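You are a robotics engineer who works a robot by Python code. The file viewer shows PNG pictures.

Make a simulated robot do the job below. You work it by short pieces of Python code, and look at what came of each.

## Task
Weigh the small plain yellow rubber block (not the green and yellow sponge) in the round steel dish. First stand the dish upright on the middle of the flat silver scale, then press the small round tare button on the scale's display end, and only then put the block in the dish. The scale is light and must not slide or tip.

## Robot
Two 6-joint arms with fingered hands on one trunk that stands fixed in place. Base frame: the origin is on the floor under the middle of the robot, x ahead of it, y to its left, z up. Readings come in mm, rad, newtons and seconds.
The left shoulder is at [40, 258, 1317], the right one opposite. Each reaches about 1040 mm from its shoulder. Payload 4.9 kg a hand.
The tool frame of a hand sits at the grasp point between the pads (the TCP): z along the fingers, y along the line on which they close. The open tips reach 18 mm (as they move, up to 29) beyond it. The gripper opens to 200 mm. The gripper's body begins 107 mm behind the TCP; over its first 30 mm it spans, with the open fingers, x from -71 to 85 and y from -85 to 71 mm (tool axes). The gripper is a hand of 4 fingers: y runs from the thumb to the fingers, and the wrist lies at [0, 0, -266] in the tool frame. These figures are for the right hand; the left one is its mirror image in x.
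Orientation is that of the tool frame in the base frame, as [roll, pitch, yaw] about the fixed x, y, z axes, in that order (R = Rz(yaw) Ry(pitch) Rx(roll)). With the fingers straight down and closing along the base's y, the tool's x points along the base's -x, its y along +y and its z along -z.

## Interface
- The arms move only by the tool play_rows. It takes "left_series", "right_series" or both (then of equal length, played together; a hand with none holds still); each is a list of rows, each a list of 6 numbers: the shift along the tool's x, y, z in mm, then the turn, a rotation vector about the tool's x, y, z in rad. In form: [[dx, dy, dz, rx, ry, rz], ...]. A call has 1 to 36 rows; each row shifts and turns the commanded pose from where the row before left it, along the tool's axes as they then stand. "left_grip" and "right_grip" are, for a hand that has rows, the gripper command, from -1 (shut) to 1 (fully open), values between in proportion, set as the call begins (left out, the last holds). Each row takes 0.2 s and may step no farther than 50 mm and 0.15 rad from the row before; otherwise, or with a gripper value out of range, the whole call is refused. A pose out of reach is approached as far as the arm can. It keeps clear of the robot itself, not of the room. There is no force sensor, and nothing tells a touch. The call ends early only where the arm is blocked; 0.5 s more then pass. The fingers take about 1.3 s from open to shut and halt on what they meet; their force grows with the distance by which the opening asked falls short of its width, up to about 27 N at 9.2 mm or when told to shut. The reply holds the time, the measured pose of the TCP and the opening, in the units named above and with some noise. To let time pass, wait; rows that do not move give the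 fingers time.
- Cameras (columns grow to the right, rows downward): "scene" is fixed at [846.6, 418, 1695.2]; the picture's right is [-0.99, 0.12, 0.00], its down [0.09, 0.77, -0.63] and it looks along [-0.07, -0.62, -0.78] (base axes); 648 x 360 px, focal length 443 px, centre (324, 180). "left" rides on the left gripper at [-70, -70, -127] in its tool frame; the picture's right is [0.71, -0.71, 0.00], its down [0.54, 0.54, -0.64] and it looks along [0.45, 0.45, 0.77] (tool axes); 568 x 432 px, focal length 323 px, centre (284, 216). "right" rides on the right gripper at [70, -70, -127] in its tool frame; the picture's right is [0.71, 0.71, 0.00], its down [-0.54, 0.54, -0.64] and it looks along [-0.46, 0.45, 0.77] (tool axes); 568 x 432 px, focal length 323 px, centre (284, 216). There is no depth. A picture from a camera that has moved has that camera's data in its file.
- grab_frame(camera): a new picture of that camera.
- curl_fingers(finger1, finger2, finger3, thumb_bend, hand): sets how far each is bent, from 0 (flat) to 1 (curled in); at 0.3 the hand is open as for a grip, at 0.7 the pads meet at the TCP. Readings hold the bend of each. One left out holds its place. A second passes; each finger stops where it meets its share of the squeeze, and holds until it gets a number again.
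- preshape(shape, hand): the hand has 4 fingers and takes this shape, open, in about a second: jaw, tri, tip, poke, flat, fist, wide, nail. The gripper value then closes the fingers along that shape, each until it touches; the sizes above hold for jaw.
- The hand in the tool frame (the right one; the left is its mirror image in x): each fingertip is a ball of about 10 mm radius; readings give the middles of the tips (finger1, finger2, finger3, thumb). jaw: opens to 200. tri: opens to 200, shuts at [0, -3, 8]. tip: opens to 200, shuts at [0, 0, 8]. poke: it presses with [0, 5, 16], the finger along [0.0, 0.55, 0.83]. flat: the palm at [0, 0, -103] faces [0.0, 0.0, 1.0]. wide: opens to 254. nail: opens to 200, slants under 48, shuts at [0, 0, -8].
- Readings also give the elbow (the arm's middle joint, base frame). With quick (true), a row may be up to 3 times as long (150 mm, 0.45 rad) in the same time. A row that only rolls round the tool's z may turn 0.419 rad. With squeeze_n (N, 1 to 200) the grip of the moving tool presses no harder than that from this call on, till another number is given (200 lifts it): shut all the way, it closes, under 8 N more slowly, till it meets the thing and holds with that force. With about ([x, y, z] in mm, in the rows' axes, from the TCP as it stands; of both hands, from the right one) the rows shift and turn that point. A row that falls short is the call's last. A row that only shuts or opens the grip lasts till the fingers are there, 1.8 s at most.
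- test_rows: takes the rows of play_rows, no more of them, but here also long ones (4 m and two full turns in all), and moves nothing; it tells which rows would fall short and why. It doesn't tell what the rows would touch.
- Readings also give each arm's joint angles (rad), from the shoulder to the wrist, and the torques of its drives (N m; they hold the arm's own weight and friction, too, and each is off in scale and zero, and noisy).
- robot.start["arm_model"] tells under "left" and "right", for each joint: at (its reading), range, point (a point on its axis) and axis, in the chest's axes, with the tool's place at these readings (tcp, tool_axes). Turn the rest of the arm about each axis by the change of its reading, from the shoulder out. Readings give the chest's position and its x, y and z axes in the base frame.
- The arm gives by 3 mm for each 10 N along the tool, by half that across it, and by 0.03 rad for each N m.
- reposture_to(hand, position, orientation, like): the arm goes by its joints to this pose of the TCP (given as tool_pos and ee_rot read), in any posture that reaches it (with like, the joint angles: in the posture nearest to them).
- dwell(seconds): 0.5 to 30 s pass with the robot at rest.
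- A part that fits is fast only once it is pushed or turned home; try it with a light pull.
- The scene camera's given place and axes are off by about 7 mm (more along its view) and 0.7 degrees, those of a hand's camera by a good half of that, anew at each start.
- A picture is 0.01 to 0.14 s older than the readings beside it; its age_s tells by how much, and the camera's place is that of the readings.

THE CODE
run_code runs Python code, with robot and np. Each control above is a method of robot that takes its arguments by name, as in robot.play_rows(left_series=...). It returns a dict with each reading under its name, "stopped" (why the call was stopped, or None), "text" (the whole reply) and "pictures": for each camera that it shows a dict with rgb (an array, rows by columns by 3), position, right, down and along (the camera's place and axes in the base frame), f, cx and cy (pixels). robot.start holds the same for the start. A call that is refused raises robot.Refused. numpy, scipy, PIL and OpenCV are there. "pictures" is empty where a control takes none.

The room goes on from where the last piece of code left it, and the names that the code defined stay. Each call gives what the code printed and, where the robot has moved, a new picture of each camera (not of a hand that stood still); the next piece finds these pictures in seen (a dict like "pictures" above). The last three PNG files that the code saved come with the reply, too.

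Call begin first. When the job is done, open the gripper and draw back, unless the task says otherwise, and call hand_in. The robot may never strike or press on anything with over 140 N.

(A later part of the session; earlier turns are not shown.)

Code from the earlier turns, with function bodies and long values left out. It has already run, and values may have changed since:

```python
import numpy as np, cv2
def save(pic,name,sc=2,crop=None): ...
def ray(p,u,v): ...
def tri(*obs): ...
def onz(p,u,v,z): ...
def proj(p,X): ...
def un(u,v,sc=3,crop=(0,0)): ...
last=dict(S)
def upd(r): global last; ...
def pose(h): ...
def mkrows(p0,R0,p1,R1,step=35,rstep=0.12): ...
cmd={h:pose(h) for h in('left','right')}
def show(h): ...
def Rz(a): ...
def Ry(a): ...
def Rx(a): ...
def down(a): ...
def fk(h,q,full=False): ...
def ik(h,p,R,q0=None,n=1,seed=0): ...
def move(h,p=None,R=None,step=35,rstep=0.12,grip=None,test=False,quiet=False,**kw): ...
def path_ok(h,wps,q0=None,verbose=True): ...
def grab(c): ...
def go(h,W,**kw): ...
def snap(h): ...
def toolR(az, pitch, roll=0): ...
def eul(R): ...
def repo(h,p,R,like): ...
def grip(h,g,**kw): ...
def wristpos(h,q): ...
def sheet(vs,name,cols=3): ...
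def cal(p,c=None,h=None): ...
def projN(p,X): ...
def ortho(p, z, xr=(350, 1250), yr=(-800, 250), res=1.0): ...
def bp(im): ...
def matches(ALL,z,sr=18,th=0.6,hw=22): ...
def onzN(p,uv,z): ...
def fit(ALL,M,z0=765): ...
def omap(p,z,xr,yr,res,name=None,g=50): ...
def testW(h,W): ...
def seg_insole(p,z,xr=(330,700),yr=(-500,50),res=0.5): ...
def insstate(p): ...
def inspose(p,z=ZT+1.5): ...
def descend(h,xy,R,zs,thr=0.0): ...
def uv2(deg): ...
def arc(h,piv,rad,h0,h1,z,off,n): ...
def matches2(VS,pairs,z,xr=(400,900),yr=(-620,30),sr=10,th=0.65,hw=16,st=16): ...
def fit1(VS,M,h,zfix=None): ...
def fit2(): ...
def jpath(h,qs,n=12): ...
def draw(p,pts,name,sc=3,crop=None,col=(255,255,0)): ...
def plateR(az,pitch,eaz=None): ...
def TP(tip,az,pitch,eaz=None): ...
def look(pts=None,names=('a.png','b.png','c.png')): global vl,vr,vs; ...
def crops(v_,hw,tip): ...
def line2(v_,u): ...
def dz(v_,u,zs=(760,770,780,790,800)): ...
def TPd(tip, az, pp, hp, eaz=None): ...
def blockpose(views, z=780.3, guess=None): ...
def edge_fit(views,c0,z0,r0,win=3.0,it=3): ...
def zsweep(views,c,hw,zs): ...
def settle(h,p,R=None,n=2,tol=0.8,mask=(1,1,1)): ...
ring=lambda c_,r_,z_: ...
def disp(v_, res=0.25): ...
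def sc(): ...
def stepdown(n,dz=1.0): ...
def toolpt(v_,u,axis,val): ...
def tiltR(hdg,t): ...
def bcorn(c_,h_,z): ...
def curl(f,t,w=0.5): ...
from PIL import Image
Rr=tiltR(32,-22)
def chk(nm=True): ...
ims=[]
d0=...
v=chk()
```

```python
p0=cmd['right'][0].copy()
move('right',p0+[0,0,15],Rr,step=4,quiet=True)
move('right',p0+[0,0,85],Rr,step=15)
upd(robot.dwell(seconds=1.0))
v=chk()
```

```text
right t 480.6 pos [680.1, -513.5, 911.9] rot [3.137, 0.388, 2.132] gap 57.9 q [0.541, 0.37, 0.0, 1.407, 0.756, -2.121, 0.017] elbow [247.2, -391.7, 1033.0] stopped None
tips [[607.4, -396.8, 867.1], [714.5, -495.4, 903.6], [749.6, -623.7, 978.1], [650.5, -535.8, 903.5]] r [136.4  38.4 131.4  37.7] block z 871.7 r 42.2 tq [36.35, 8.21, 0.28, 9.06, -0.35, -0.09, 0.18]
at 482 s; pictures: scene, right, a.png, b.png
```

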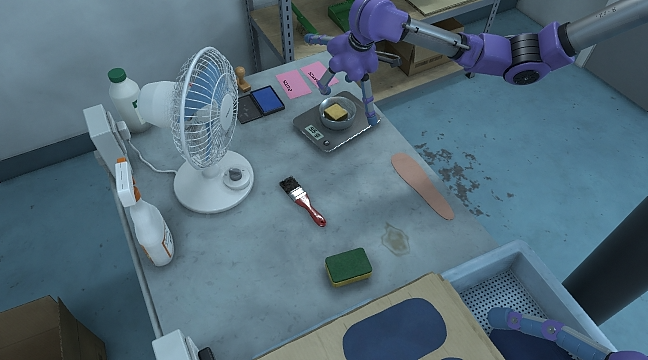

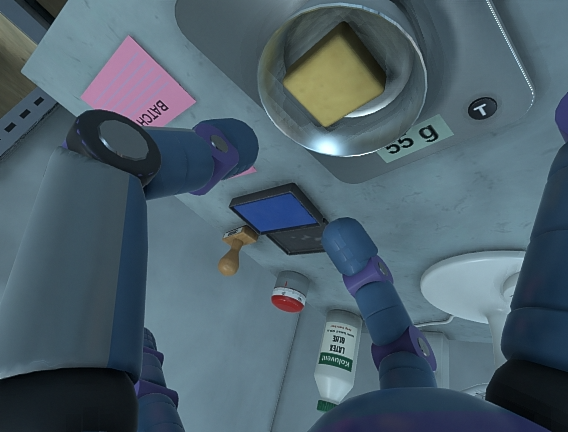

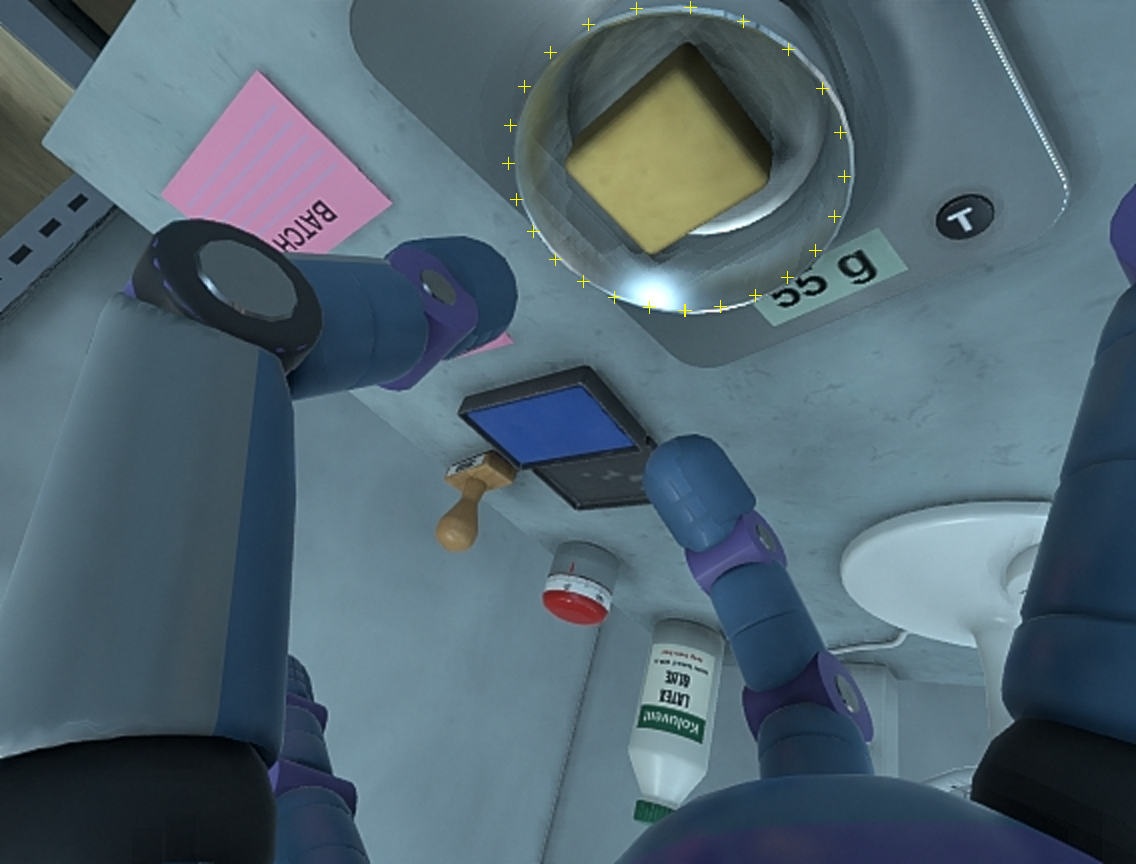

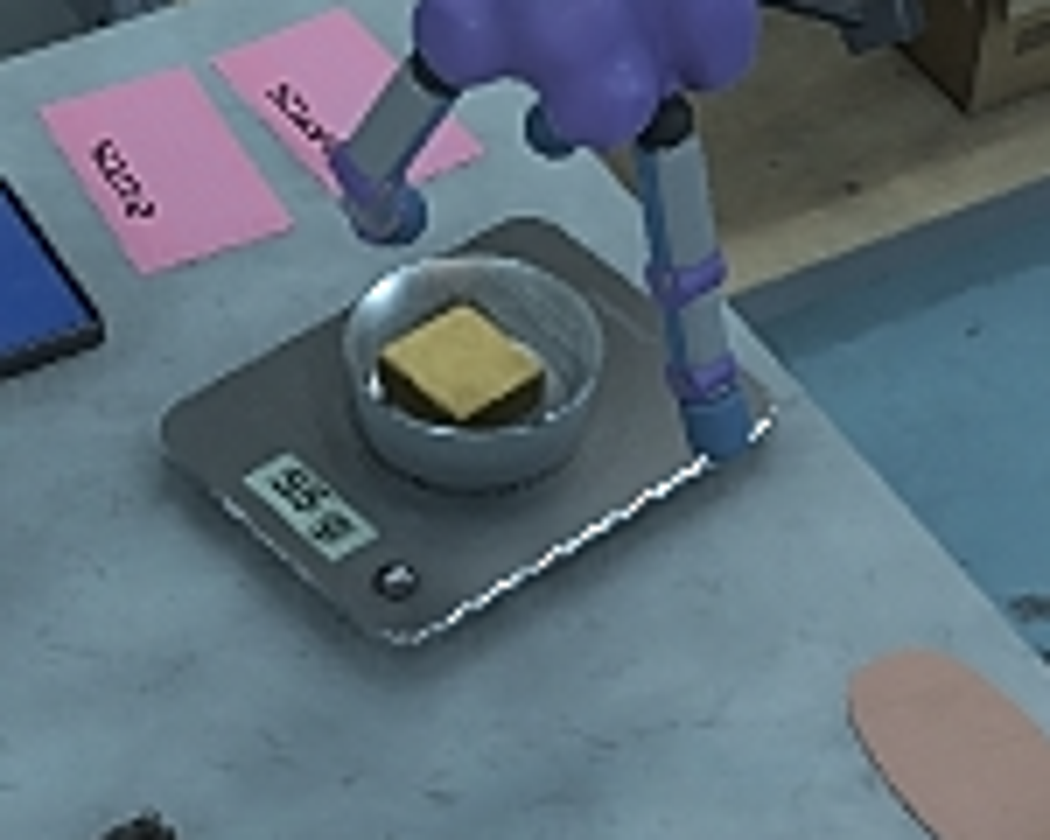

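```python
Rb=Ry(-35)@tiltR(32,-15)
Wb=[(np.array([670,-505,960.]),Rr),(np.array([640,-470,1040.]),Ry(-15)@Rr),(np.array([590,-440,1120.]),Rb)]
w=path_ok('right',Wb)
if w<1.5:
    move('right',*Wb[0],step=25)
    grip('right',1,squeeze_n=200)
    go('right',Wb[1:],step=30)
upd(robot.dwell(seconds=3))
s=sc(); s0=robot.start['pictures']['scene']['rgb']
a=np.asarray(s['rgb']).astype(np.uint8); b=np.asarray(s0).astype(np.uint8)
Image.fromarray(np.vstack([b,a])).resize((1296,1440),Image.BICUBIC).save('a.png')
Image.fromarray(np.clip(np.abs(a.astype(int)-b)*3,0,255).astype(np.uint8)).resize((1296,720)).save('b.png')
Image.fromarray(a[60:180,270:420]).resize((1050,840),Image.BICUBIC).save('c.png')
```

```text
[ 670. -505.  960.] [ 0.57   0.381  0.     1.495  0.891 -2.32   0.139] worst 0 elbow [ 254. -397. 1043.]
[ 640. -470. 1040.] [ 0.426  0.472  0.     1.89   1.019 -2.335  0.334] worst 0 elbow [ 206. -428. 1028.]
[ 590. -440. 1120.] [ 0.211  0.963  0.     2.246  1.226 -1.939  0.604] worst 0 elbow [ 116. -565. 1115.]
right t 482.6 pos [675.0, -504.6, 959.9] rot [3.138, 0.388, 2.132] gap 57.9 q [0.576, 0.375, 0.0, 1.487, 0.873, -2.306, 0.124] elbow [256.3, -392.4, 1043.4] stopped None
right gap 198.1 tips [[143.9, -0.1, -11.3], [-0.4, 109.2, 7.5], [-146.0, -0.5, -12.7], [0.6, -109.7, 7.8]] bend [0.0, 0.3, 0.0, 0.31]
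right t 486.8 pos [595.6, -438.0, 1120.5] rot [2.54, 0.537, 1.892] gap 198.7 q [0.229, 0.909, 0.0, 2.239, 1.204, -1.972, 0.583] elbow [126.0, -553.8, 1100.4] stopped None
at 490 s; pictures: scene, right, a.png, b.png, c.png
```

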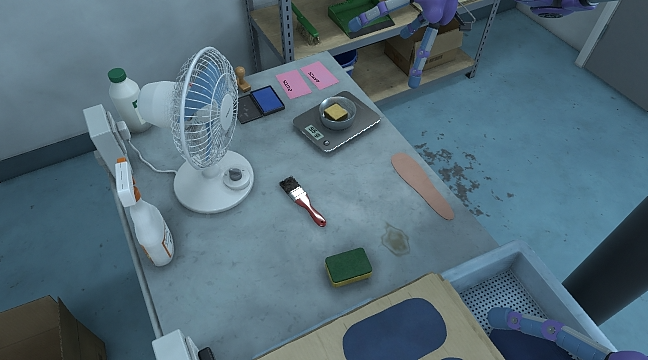

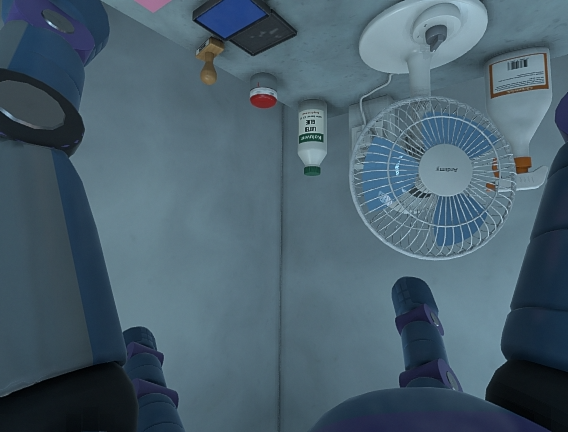

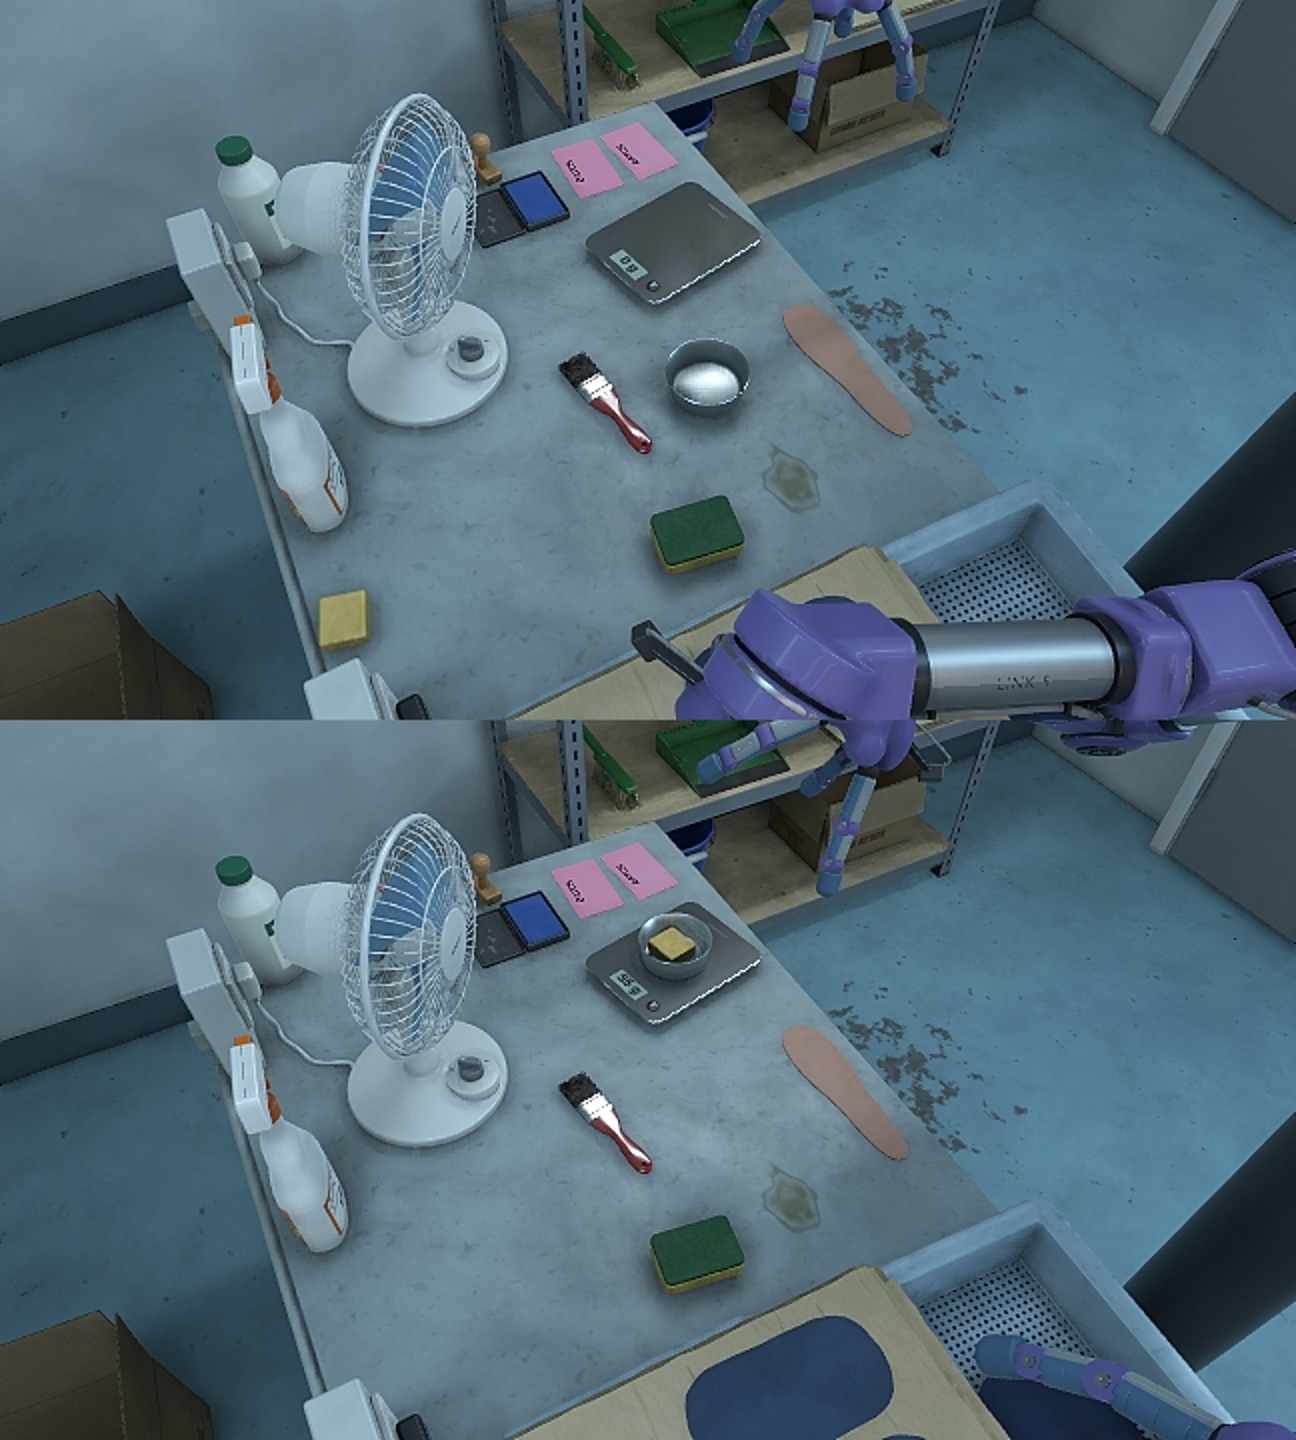

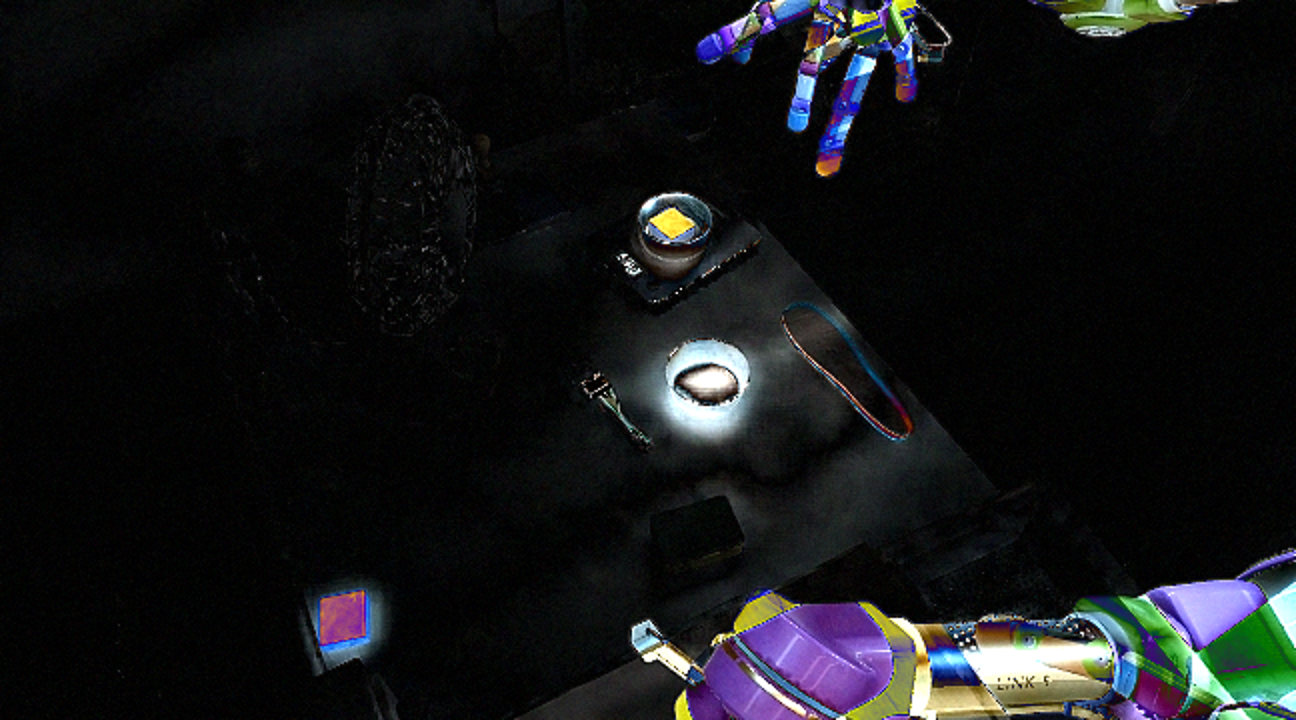

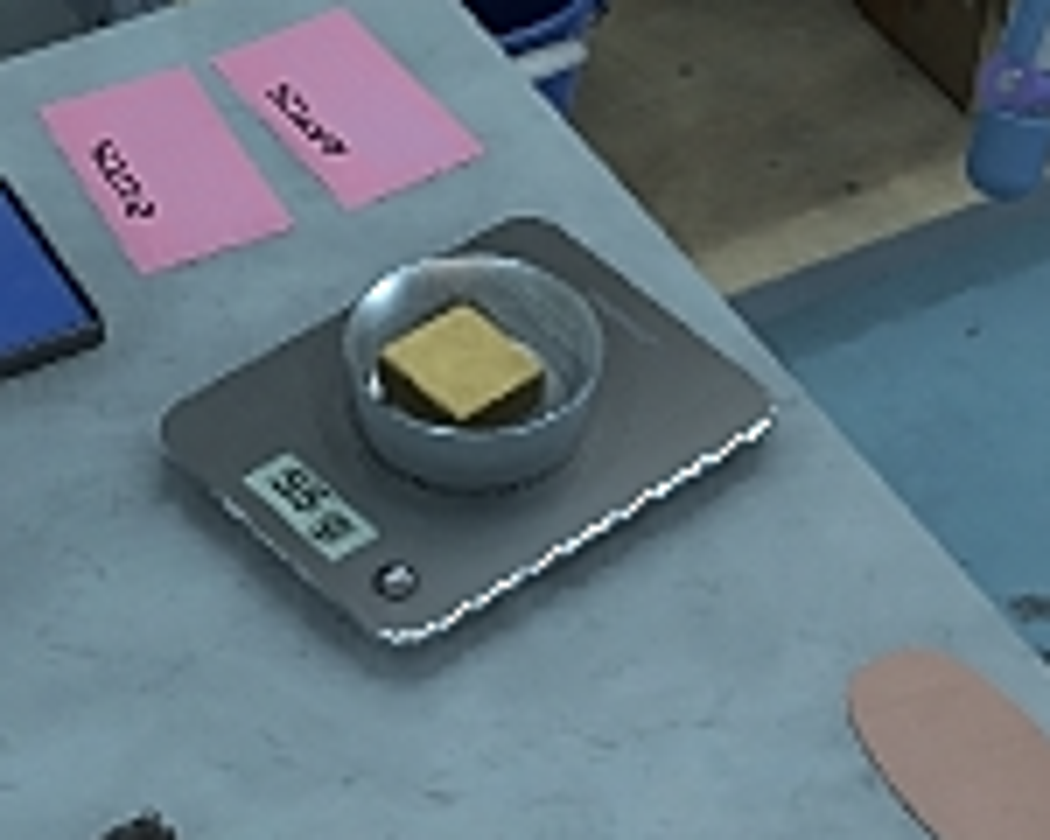

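Request:
hand_in()

```text
Handed in.
```

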